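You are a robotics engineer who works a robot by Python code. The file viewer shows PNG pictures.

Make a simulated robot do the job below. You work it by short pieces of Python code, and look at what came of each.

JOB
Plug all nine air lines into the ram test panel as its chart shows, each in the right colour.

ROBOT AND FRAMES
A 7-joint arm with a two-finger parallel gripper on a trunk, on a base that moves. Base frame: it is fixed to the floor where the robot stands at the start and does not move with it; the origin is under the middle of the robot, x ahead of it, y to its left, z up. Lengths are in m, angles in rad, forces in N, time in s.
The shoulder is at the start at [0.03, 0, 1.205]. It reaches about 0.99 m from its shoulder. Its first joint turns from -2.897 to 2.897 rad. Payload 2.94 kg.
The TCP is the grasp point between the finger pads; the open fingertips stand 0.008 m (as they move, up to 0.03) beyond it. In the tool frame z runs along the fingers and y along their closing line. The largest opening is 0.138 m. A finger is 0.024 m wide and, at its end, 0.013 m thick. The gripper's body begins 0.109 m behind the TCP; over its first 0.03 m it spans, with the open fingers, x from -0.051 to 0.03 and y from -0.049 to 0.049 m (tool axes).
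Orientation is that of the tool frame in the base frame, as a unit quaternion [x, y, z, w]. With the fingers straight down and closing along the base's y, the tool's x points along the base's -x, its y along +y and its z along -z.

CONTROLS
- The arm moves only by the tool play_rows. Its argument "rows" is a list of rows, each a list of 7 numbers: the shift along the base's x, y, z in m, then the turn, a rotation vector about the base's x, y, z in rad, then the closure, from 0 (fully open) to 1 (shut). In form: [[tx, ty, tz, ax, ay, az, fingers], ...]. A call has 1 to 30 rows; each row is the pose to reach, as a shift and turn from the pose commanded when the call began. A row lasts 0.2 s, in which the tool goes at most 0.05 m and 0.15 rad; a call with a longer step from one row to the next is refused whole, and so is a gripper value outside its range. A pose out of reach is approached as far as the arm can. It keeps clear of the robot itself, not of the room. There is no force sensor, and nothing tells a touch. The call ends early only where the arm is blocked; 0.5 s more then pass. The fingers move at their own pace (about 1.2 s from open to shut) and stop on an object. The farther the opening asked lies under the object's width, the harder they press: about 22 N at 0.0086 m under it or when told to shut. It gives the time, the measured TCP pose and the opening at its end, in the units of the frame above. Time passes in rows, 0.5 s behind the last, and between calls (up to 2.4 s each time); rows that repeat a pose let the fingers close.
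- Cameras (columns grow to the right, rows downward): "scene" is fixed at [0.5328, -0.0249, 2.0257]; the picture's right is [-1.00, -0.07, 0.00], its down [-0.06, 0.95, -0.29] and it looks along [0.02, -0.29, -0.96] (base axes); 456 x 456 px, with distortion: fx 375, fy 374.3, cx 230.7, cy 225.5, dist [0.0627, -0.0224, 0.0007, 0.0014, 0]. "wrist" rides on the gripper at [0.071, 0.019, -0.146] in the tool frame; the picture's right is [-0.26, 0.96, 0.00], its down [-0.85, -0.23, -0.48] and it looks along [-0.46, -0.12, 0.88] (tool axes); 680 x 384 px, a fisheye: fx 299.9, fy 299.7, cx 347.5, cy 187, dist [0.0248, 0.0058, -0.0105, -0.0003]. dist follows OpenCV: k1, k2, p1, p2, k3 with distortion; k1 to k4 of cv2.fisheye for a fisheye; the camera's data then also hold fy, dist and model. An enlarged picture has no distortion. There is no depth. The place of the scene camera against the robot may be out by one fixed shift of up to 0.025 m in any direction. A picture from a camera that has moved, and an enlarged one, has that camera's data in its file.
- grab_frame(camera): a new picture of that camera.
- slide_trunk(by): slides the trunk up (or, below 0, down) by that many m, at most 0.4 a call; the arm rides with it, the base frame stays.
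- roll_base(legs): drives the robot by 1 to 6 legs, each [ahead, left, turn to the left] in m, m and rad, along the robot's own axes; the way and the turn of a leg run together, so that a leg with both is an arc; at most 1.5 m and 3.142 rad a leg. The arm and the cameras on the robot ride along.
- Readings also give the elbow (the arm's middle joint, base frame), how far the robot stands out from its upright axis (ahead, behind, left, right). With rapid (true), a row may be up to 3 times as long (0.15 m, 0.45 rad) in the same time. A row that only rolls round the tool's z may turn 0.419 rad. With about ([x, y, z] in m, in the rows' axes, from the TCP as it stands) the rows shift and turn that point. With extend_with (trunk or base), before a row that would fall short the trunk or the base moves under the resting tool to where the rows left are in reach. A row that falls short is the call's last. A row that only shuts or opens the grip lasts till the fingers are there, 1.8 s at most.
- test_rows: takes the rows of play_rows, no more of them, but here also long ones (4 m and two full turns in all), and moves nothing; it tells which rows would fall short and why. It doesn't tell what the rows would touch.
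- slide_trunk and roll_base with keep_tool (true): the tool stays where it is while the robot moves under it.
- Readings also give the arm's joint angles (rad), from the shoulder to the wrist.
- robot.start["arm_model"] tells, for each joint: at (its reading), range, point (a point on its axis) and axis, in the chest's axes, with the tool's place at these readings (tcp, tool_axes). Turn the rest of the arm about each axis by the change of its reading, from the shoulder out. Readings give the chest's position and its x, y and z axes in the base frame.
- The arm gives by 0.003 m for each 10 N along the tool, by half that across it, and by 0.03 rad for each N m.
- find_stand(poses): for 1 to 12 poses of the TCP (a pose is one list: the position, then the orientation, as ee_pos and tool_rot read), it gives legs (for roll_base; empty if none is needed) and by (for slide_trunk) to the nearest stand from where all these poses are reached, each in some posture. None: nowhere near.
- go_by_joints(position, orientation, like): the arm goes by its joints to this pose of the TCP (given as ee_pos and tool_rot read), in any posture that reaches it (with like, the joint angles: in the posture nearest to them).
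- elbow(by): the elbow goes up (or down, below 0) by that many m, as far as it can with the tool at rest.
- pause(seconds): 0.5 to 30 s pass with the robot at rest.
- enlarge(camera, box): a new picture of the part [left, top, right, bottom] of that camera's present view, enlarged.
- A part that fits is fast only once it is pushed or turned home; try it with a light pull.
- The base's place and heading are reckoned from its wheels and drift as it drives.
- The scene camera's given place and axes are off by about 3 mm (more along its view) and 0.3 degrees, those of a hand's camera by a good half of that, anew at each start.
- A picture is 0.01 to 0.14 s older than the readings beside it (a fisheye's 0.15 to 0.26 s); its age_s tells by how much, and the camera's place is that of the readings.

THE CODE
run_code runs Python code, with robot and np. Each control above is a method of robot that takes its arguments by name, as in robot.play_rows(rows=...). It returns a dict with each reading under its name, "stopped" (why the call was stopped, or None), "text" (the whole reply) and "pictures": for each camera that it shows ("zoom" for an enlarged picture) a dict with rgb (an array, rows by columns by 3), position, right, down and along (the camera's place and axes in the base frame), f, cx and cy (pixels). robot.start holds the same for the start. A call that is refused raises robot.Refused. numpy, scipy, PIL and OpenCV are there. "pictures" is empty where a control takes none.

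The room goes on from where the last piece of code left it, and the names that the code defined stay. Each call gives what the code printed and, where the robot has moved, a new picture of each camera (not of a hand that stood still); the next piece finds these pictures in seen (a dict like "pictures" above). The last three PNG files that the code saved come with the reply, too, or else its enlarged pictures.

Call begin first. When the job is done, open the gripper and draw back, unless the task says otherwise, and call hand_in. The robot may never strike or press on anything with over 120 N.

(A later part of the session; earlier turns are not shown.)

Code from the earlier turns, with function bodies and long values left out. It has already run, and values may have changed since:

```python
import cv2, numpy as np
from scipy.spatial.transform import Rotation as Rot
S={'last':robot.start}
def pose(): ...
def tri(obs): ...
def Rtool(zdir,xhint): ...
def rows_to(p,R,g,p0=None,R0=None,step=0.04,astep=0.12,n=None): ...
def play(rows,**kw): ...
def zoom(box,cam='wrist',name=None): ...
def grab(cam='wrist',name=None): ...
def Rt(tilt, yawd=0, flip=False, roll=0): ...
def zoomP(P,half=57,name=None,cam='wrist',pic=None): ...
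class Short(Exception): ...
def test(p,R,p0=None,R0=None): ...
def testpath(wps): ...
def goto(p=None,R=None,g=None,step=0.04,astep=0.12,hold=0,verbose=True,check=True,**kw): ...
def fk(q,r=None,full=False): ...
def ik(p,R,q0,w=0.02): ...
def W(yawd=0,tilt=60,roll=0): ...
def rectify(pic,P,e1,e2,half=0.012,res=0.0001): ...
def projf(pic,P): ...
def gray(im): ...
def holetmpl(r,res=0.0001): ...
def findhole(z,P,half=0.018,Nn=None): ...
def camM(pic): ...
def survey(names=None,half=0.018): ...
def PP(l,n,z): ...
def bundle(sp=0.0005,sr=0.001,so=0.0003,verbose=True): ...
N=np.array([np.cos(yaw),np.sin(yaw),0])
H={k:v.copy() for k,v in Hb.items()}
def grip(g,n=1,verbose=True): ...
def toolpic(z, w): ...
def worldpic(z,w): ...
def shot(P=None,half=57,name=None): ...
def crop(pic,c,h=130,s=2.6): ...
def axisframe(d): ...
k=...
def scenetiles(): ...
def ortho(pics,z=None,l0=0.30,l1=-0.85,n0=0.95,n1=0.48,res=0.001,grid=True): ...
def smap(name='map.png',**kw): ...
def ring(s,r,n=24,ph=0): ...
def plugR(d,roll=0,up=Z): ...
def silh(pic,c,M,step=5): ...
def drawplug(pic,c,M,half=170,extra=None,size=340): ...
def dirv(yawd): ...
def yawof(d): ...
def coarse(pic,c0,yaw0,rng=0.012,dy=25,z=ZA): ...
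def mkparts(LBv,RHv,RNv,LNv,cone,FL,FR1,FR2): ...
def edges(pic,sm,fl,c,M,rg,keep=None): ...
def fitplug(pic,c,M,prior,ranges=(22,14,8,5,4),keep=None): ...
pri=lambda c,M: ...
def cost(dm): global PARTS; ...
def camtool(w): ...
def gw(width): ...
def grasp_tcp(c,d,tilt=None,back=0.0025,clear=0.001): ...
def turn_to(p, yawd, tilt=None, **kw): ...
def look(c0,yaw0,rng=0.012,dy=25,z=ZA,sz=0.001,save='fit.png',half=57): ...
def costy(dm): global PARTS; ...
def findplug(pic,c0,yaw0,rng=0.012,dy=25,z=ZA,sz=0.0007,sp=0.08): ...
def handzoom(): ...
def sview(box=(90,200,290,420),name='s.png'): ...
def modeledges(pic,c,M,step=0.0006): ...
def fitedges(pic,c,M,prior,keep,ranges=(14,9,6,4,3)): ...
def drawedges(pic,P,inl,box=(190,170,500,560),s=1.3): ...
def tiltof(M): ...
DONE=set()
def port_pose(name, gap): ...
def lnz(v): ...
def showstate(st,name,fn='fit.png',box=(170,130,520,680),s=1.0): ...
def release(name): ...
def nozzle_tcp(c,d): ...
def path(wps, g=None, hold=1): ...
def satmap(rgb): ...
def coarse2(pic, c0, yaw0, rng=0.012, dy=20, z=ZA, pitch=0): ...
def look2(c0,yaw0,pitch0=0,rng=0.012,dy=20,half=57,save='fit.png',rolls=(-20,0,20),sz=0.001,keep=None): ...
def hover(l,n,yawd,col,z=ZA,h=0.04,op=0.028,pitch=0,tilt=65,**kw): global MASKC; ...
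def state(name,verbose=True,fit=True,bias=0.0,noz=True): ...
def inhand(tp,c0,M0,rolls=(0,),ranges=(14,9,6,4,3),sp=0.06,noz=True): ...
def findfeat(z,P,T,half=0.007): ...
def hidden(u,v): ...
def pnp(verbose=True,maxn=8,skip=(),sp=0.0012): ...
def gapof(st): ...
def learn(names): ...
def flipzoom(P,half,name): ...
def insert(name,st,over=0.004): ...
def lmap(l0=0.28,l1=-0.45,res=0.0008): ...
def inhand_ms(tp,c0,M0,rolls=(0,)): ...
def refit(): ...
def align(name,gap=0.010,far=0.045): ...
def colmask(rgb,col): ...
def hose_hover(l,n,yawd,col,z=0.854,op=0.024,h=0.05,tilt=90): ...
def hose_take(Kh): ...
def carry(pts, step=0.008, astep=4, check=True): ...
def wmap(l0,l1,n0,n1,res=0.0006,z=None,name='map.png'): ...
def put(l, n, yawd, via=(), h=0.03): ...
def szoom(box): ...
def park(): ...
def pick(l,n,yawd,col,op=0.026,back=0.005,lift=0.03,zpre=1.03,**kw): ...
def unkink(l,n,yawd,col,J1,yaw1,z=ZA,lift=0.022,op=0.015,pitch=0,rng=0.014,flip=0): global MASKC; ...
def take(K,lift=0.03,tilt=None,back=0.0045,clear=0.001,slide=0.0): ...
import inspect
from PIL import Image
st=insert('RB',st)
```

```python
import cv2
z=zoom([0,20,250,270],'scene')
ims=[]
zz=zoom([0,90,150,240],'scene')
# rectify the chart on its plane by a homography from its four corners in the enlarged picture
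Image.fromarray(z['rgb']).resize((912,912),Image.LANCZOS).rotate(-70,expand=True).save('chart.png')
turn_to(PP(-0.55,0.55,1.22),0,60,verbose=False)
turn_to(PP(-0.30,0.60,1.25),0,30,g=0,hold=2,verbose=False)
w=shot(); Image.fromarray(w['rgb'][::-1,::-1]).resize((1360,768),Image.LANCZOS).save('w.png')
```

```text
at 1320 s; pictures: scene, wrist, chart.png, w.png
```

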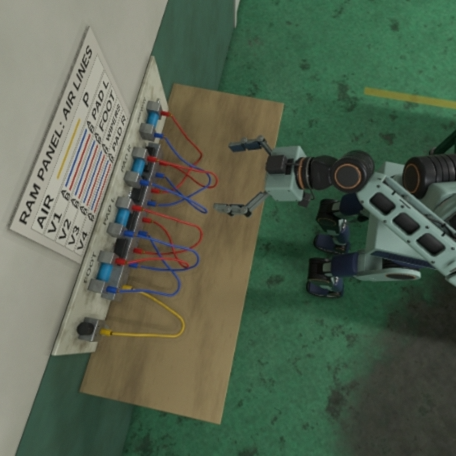

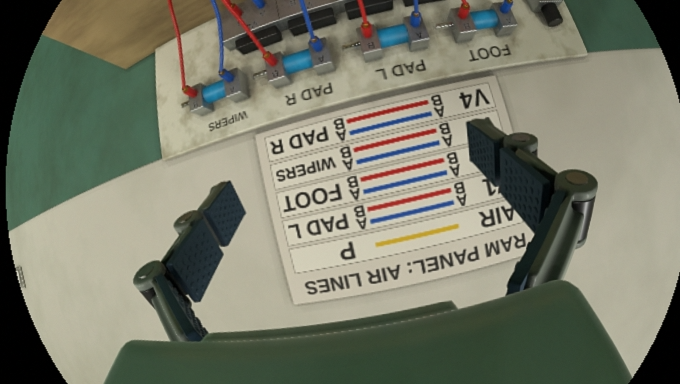

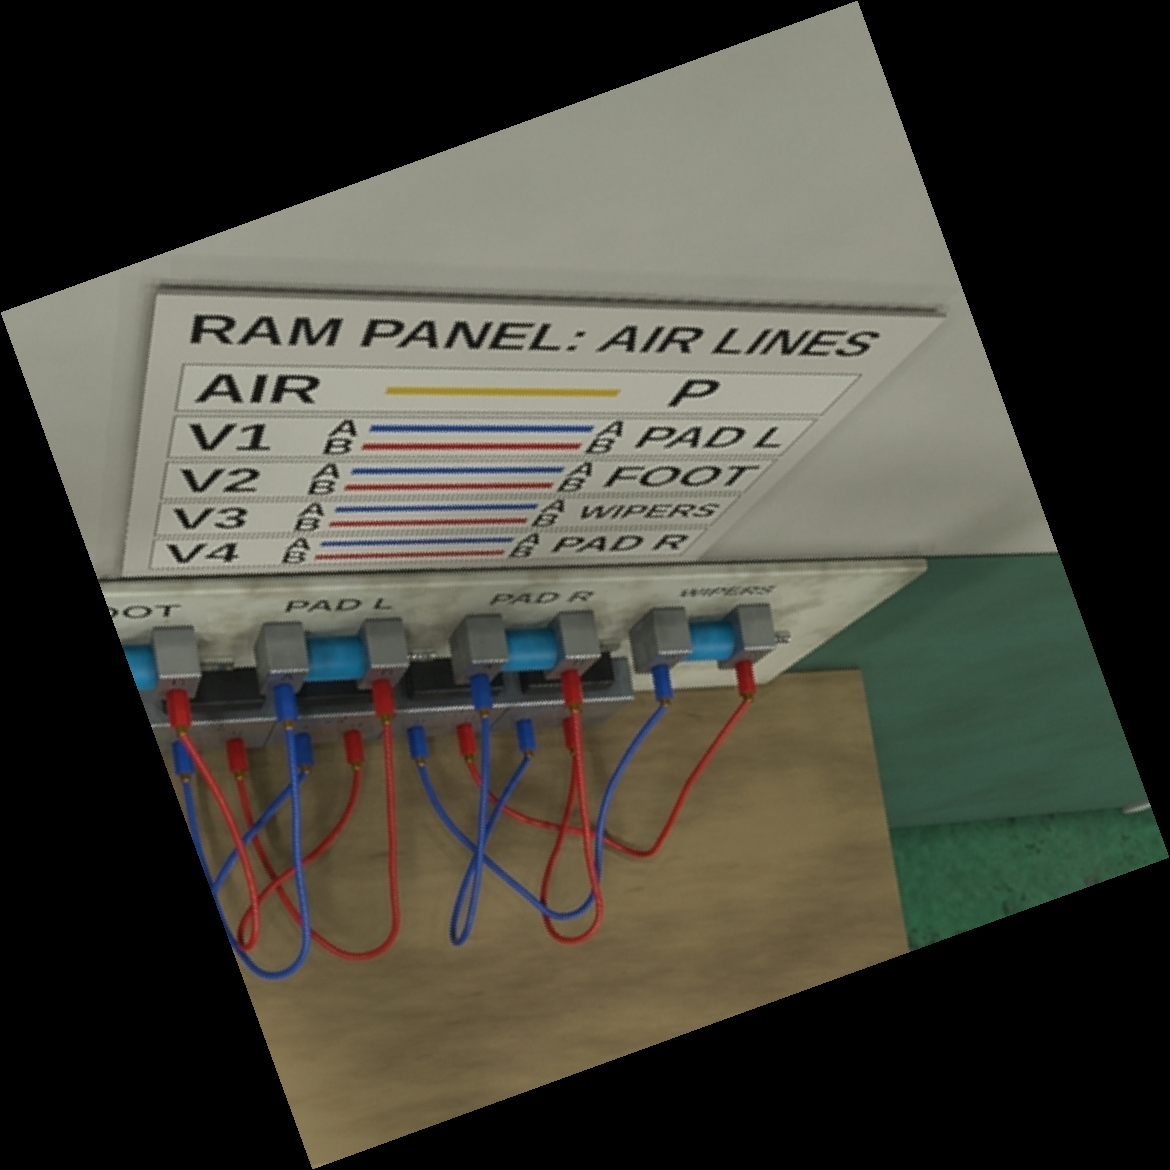

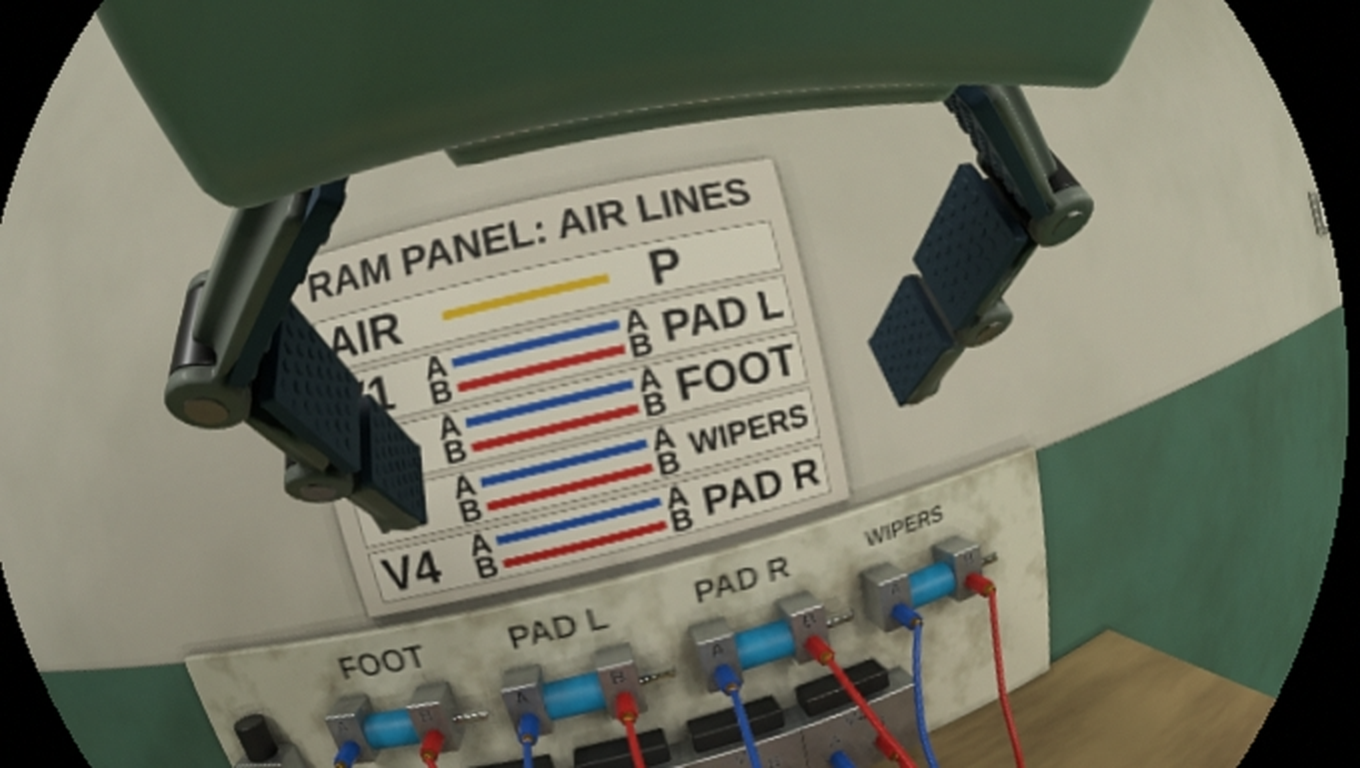

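```python
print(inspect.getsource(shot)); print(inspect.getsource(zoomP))
from PIL import ImageDraw
turn_to(PP(-0.55,0.62,1.16),-45,90,g=gw(0.02),verbose=False)
turn_to(PP(-0.60,0.72,1.14),-90,90,verbose=False)
TILES={}
def peek(names,l):
    turn_to(PP(l,0.80,1.125),-90,90,hold=2,step=0.02,verbose=False)
    w=grab()
    for nm in names:
        d=np.linalg.norm(H[nm]-np.array(w['position']))
        z=zoomP(H[nm]-0.008*N,int(300*0.03/d),pic=w)
        im=Image.fromarray(z['rgb']).resize((340,340),Image.LANCZOS); ImageDraw.Draw(im).text((5,5),nm,fill=(255,255,0)); TILES[nm]=np.array(im)
for names,l in [(['WB'],-0.62),(['WA','V4B'],-0.52),(['RB','V4A'],-0.45),(['V3B','RA','V3A'],-0.385)]:
    peek(names,l)
k=list(TILES); Image.fromarray(np.vstack([np.hstack([TILES[n] for n in k[:4]]),np.hstack([TILES[n] for n in k[4:8]])])).save('tiles.png')
```

```text
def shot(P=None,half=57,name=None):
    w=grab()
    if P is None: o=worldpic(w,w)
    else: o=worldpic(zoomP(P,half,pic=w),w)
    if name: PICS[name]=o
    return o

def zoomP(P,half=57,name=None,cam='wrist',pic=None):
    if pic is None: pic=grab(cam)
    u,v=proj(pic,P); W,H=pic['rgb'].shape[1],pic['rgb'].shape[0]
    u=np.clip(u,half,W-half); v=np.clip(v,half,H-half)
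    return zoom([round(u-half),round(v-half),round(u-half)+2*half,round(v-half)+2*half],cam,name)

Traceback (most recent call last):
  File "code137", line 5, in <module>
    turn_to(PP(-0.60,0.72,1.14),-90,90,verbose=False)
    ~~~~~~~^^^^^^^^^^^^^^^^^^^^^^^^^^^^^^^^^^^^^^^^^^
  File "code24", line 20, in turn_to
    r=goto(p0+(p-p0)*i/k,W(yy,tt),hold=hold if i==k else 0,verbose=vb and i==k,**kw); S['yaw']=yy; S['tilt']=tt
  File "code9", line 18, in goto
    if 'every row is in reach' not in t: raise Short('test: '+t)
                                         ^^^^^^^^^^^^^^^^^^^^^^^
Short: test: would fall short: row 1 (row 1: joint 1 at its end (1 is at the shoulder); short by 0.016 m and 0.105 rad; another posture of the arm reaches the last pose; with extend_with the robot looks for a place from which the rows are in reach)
at 1323 s; pictures: scene, wrist
```

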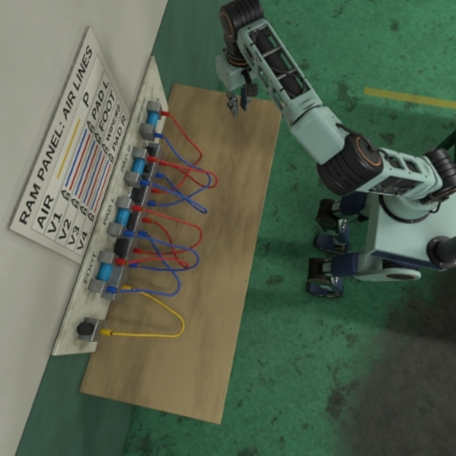

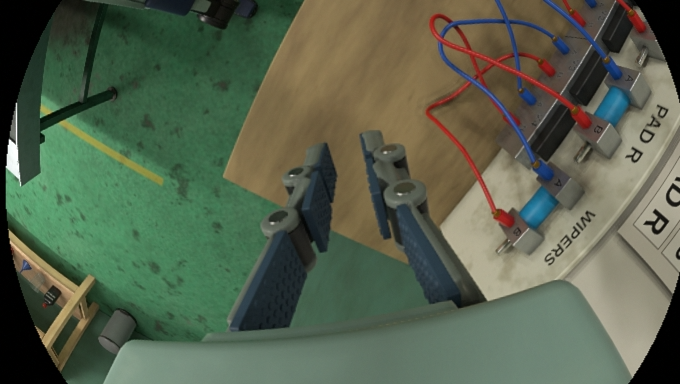

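```python
r=robot.pause(seconds=0.5); print(r['text']); print(lnz(np.array(r['elbow'])), lnz(S['cp']), S['yaw'],S['tilt'])
print([ (j['range']) for j in robot.start['arm_model']['joints']] if 'joints' in robot.start['arm_model'] else robot.start['arm_model'])
Image.fromarray(seen['scene']['rgb']).save('s.png')
```

```text
time_s: 1323.2
ee_pos: [0.54, -0.6316, 1.1608]
tool_rot: [0.446, 0.895, -0.001, 0.001]
gripper_width: 0.0199
joint angles: [2.527, -0.902, 1.58, 1.4, 0.908, 1.665, -0.042]
elbow: [0.3207, -0.3626, 1.3772]
trunk travel left (down, up): [-0.375, 0.078]
robot x, y, heading: [0.0215, -0.4535, -0.149]
stands out: [0.592, 0.283, 0.283, 0.283]
chest position: [0.0232, -0.4531, 1.1549]
chest axes: [[0.9888, -0.1489, 0.0], [0.1489, 0.9888, 0.0], [0.0, 0.0, 1.0]]
[-0.3147  0.3678  1.3772] [-0.55  0.62  1.16] -45.0 90.0
{'at': [0.19199, -0.19583, -0.80233, 1.80799, -0.14085, 1.47149, -0.9704], 'range': [[-2.86234, 2.86234], [-1.46608, 2.05949], [-2.56563, 2.56563], [0.03491, 2.56563], [-2.86234, 2.86234], [-2.00713, 2.00713], [-3.00197, 3.00197]], 'point': [[0.03, 0.0, -0.14], [0.03, 0.0, 0.0], [0.0094, 0.004, 0.1059], [-0.0206, -0.0152, 0.3577], [0.0403, -0.1127, 0.3803], [0.1741, -0.3081, 0.3568], [0.1741, -0.3081, 0.2868]], 'axis': [[0.0, 0.0, -1.0], [0.1908, 0.9816, 0.0], [-0.191, 0.0371, 0.9809], [0.8248, 0.5478, 0.1399], [0.5621, -0.8211, -0.0991], [0.8252, 0.5649, 0.0002], [0.0002, 0.0001, -1.0]], 'slides': [False, False, False, False, False, False, False], 'tcp': [0.1742, -0.3081, 0.0848], 'tool_axes': [[-1.0, 0.0001, -0.0002], [0.0001, 1.0, 0.0001], [0.0002, 0.0001, -1.0]]}
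at 1323 s; pictures: scene, wrist, s.png
```

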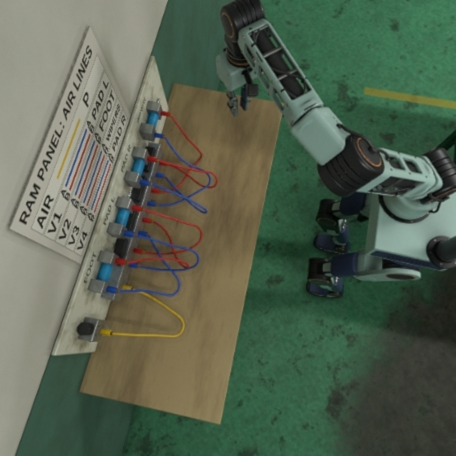

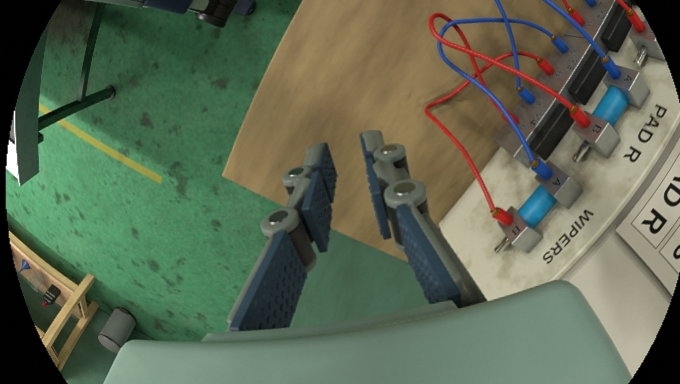

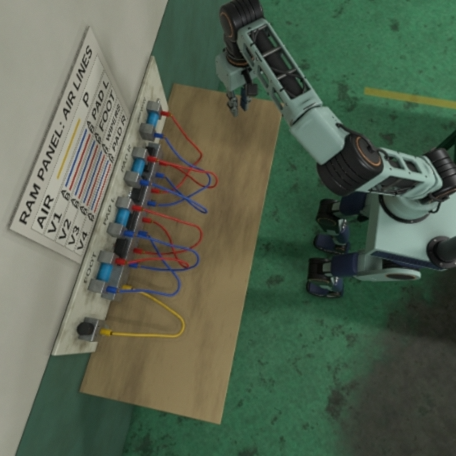

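```python
turn_to(PP(-0.50,0.56,1.22),-20,85,verbose=True)
p=PP(-0.50,0.56,1.22); R=W(-20,85)
r=robot.go_by_joints(position=list(p),orientation=list(R.as_quat()),like=[0.3,0.3,0.0,1.7,0.0,1.1,-0.3])
print(r['text']); S['last']=r; S['cp'],S['cR']=np.array(r['ee_pos']),Rot.from_quat(r['tool_rot'])
goto(p,R)
Image.fromarray(grab('scene')['rgb']).save('s.png')
```

```text
at [ 0.4866 -0.5743  1.2217] err [ 1.2 -1.6  1.7] ang [-0.0046 -0.0065 -0.0015] w 0.0199 q [ 2.14 -0.72  1.37  1.61  0.74  1.59 -0.4 ]
time_s: 1329.4
ee_pos: [0.4855, -0.5728, 1.22]
tool_rot: [0.24, 0.97, -0.01, 0.044]
gripper_width: 0.0199
joint angles: [-0.176, 0.117, -0.302, 1.609, 0.017, 1.333, 0.208]
elbow: [0.1278, -0.466, 1.5087]
trunk travel left (down, up): [-0.375, 0.078]
robot x, y, heading: [0.0215, -0.4535, -0.149]
stands out: [0.519, 0.283, 0.283, 0.283]
chest position: [0.0221, -0.4535, 1.1547]
chest axes: [[0.9888, -0.1489, 0.0], [0.1489, 0.9888, 0.0002], [-0.0001, -0.0002, 1.0]]
at [ 0.486  -0.5725  1.2196] err [ 0.6  0.2 -0.4] ang [-0.0011  0.0071 -0.0036] w 0.0199 q [-0.18  0.12 -0.3   1.6   0.02  1.34  0.22]
at 1330 s; pictures: scene, wrist, s.png
```

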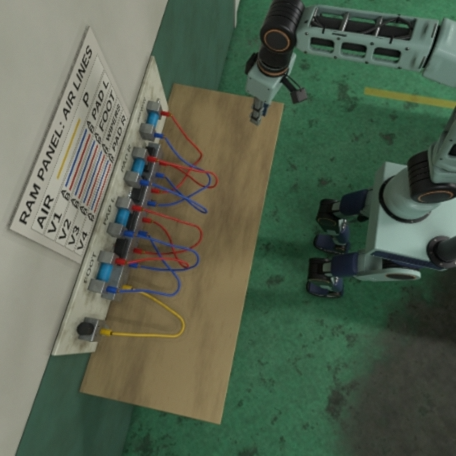

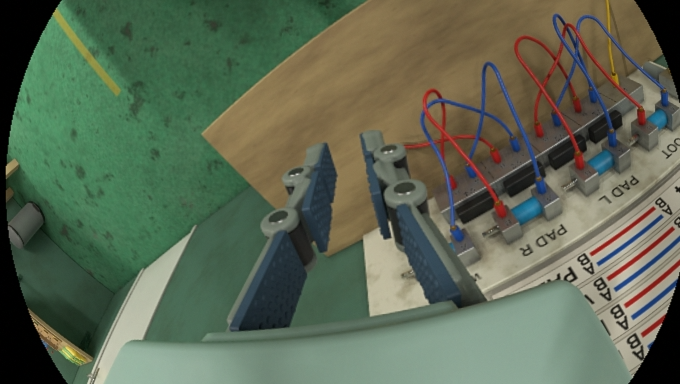

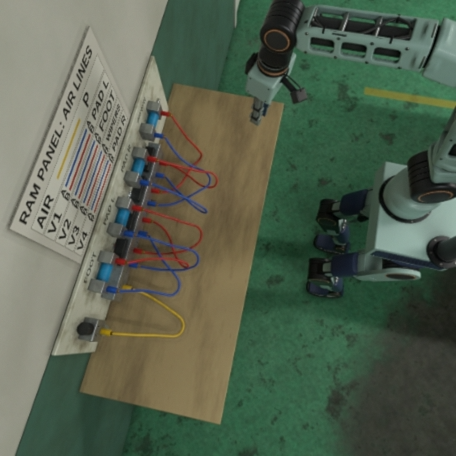

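```python
turn_to(PP(-0.52,0.64,1.13),-90,90,verbose=True)
for l in (-0.62,-0.52,-0.45,-0.385,-0.3,-0.2):
  for n in (0.76,0.79):
    print(l,n,test(PP(l,n,1.115),W(-90,90))[:70])
Image.fromarray(grab('scene')['rgb']).save('s.png')
```

```text
at [ 0.5613 -0.6029  1.1302] err [-0.5  0.7  0.2] ang [ 0.0013 -0.0015 -0.0068] w 0.0199 q [-0.21  0.48 -0.49  1.41  0.23  1.31  1.27]
-0.62 0.76 every row is in reach
-0.62 0.79 would fall short: row 1 (row 1: the arm is stretched; short by 0.026 m
-0.52 0.76 every row is in reach
-0.52 0.79 would fall short: row 1 (row 1: the arm is stretched; short by 0.005 m
-0.45 0.76 every row is in reach
-0.45 0.79 every row is in reach
-0.385 0.76 every row is in reach
-0.385 0.79 every row is in reach
-0.3 0.76 every row is in reach
-0.3 0.79 would fall short: row 1 (row 1: the arm is stretched; short by 0.019 m
-0.2 0.76 would fall short: row 1 (row 1: the arm is stretched; short by 0.022 m
-0.2 0.79 would fall short: row 1 (row 1: the arm is stretched; short by 0.062 m
at 1333 s; pictures: scene, wrist, s.png
```

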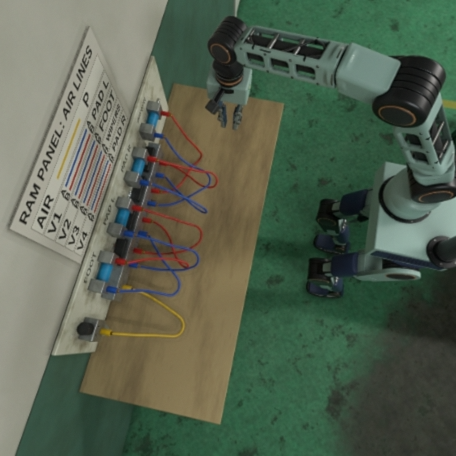

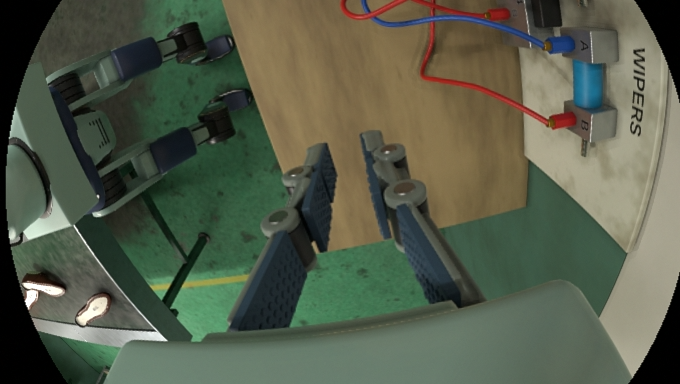

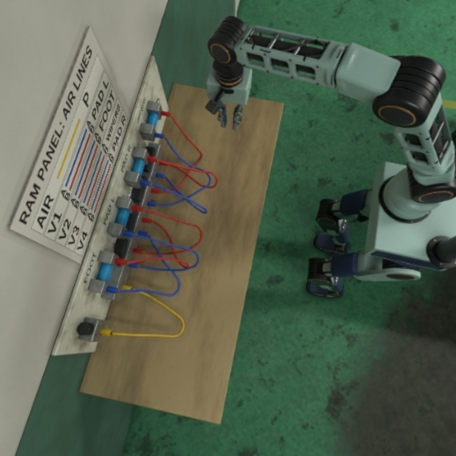

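```python
TILES={}
def peek(names,l,n=0.775):
    turn_to(PP(l,n,1.115),-90,90,hold=2,step=0.02,verbose=False)
    w=grab()
    for nm in names:
        d=np.linalg.norm(H[nm]-np.array(w['position']))
        z=zoomP(H[nm]-0.008*N,int(300*0.03/d),pic=w)
        im=Image.fromarray(z['rgb']).resize((340,340),Image.LANCZOS); ImageDraw.Draw(im).text((5,5),nm,fill=(255,255,0)); TILES[nm]=np.array(im)
for names,l in [(['WB','WA'],-0.52),(['V4B','RB','V4A'],-0.44),(['V3B','RA'],-0.385),(['V3A','LB','V2B'],-0.30)]:
    peek(names,l,0.775 if l<-0.35 else 0.765)
k=list(TILES); Image.fromarray(np.vstack([np.hstack([TILES[n] for n in k[:5]]),np.hstack([TILES[n] for n in k[5:10]])])).save('tiles.png')
```

```text
at 1339 s; pictures: scene, wrist, tiles.png
```

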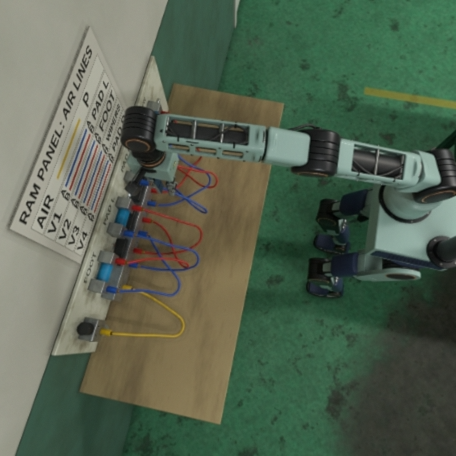

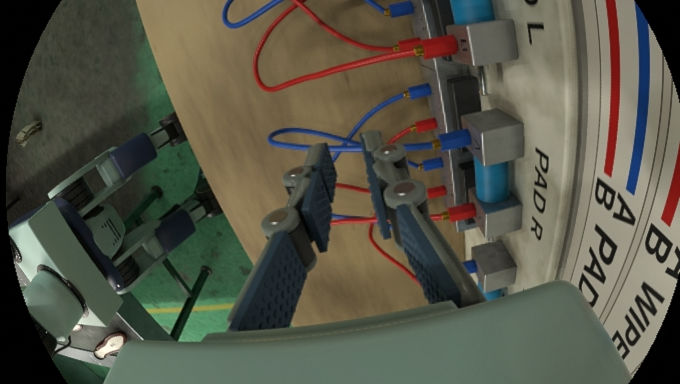

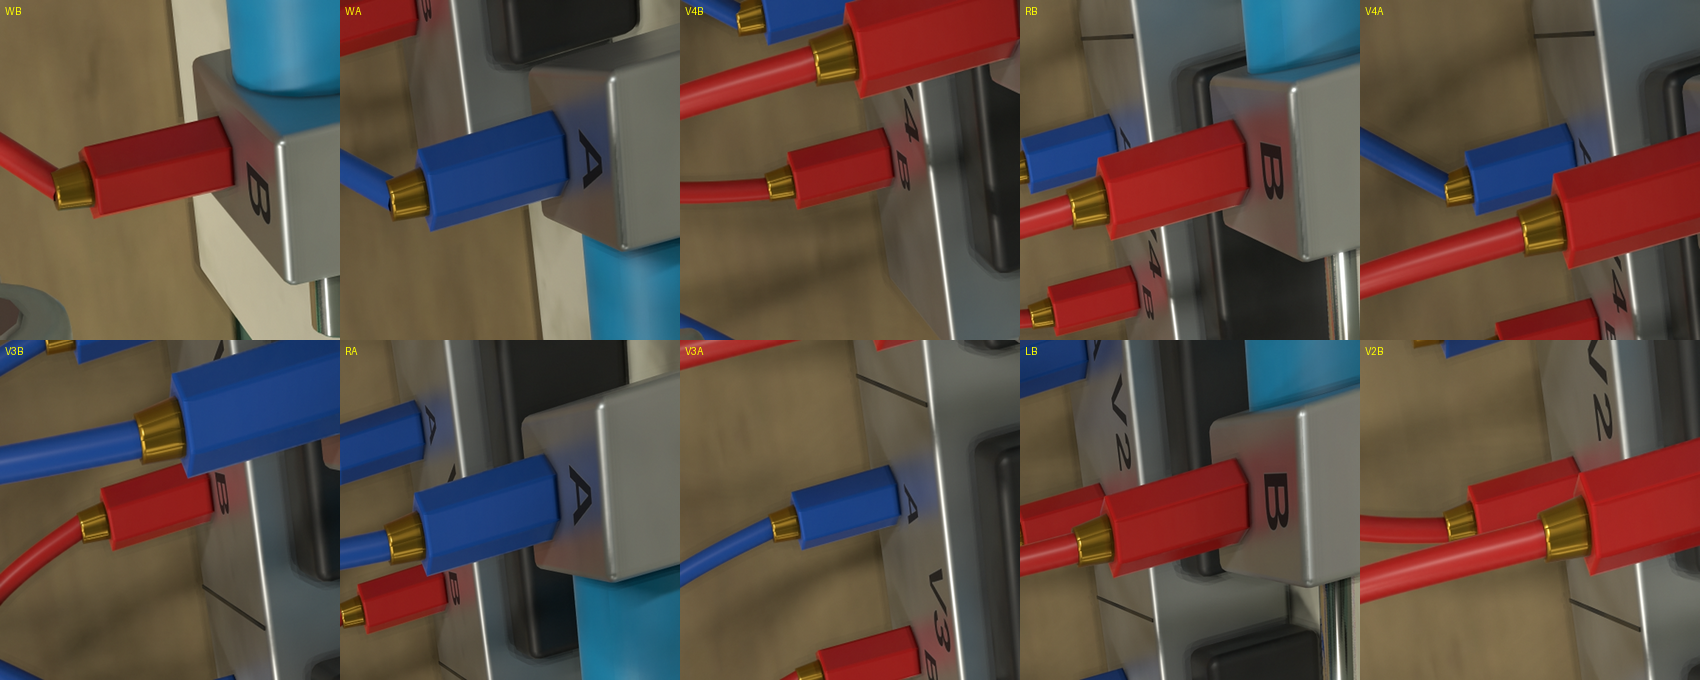

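```python
turn_to(PP(-0.36,0.66,1.14),-60,88,verbose=False)
turn_to(PP(-0.25,0.66,1.12),0,80,g=0,hold=2,verbose=False)
w=grab(); T2={}
for nm in ['AIR','P','FA','FB','V1A','V1B','LA','V2A']:
    d=np.linalg.norm(H[nm]-np.array(w['position']))
    z=zoomP(H[nm]-0.008*N,max(18,int(300*0.035/d)),pic=w)
    im=Image.fromarray(z['rgb']).resize((340,340),Image.LANCZOS); ImageDraw.Draw(im).text((5,5),nm,fill=(255,255,0)); T2[nm]=np.array(im)
k=list(T2); Image.fromarray(np.vstack([np.hstack([T2[n] for n in k[:4]]),np.hstack([T2[n] for n in k[4:8]])])).save('tiles.png')
turn_to(PP(-0.55,0.55,1.16),0,80,g=0,verbose=False)
a=zoom([70,272,146,348],'scene')['rgb']; b=zoom([105,205,181,281],'scene')['rgb']
Image.fromarray(np.hstack([a,b])).resize((1368,684),Image.LANCZOS).save('s.png')
c=zoom([95,185,215,305],'scene')['rgb']; Image.fromarray(c).resize((900,900),Image.LANCZOS).save('c.png')
```

```text
at 1345 s; pictures: scene, wrist, tiles.png, s.png, c.png
```

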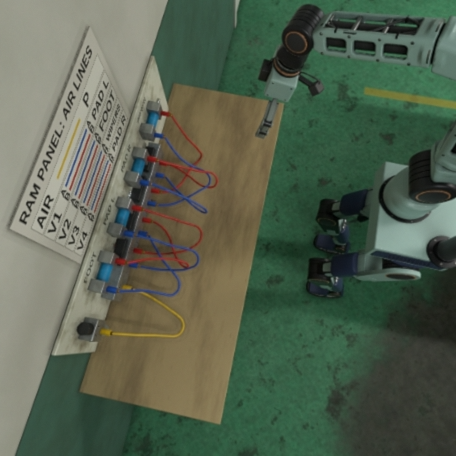

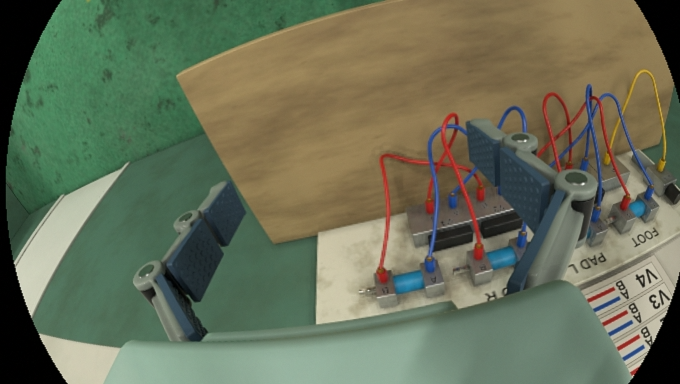

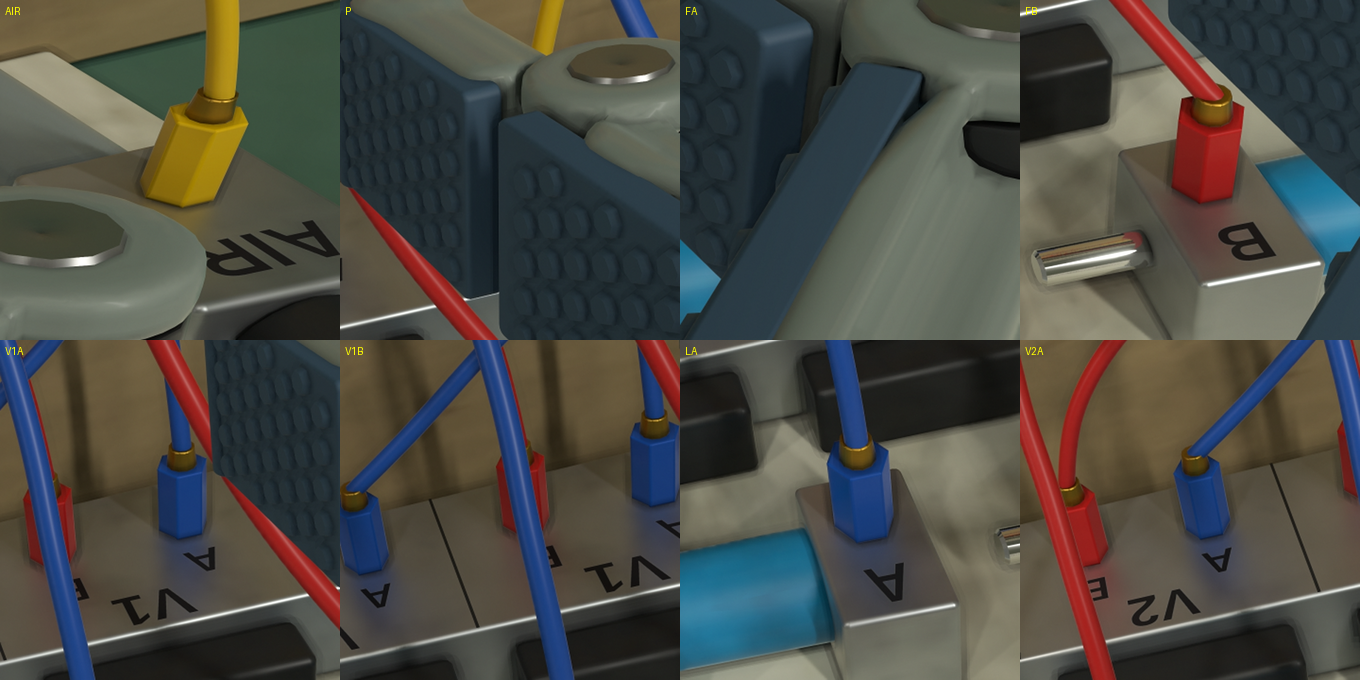

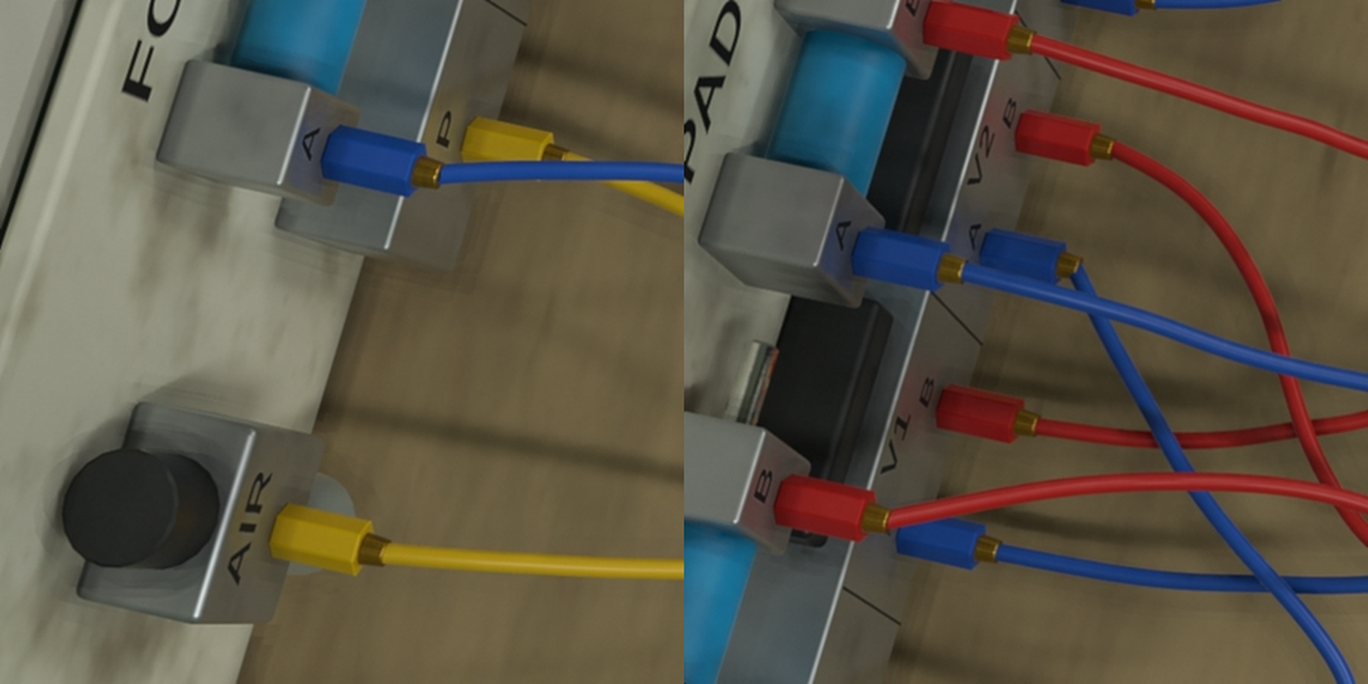

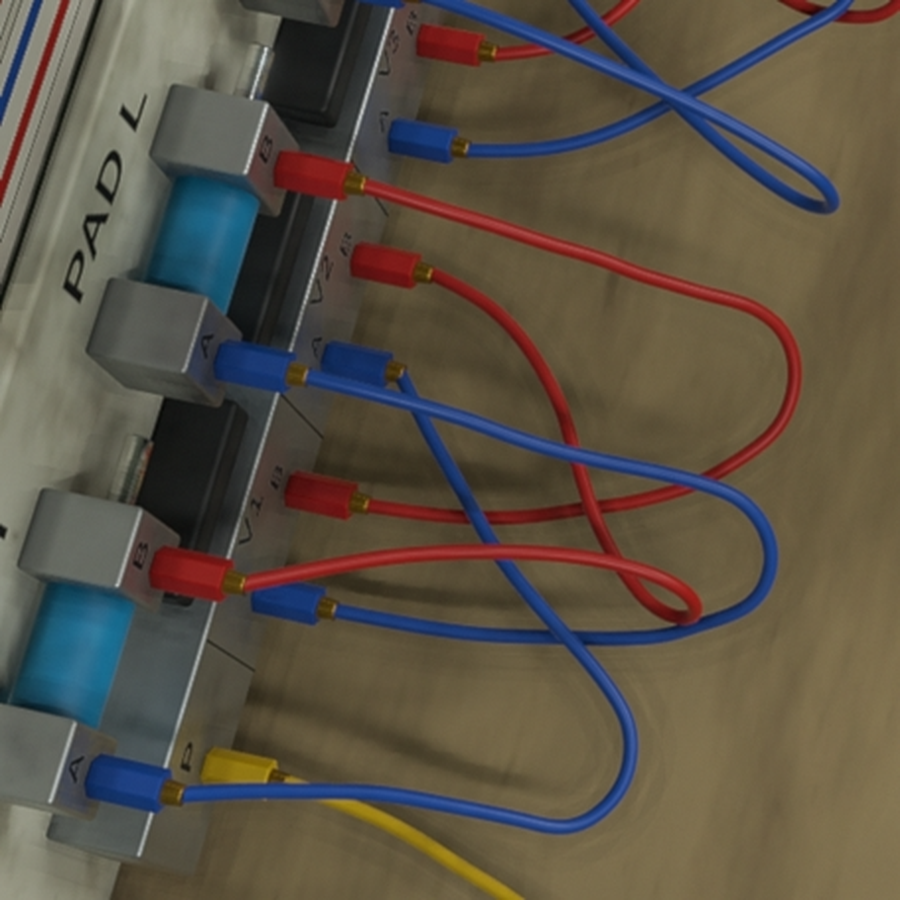

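Request:
hand_in()

```text
Handed in.
```

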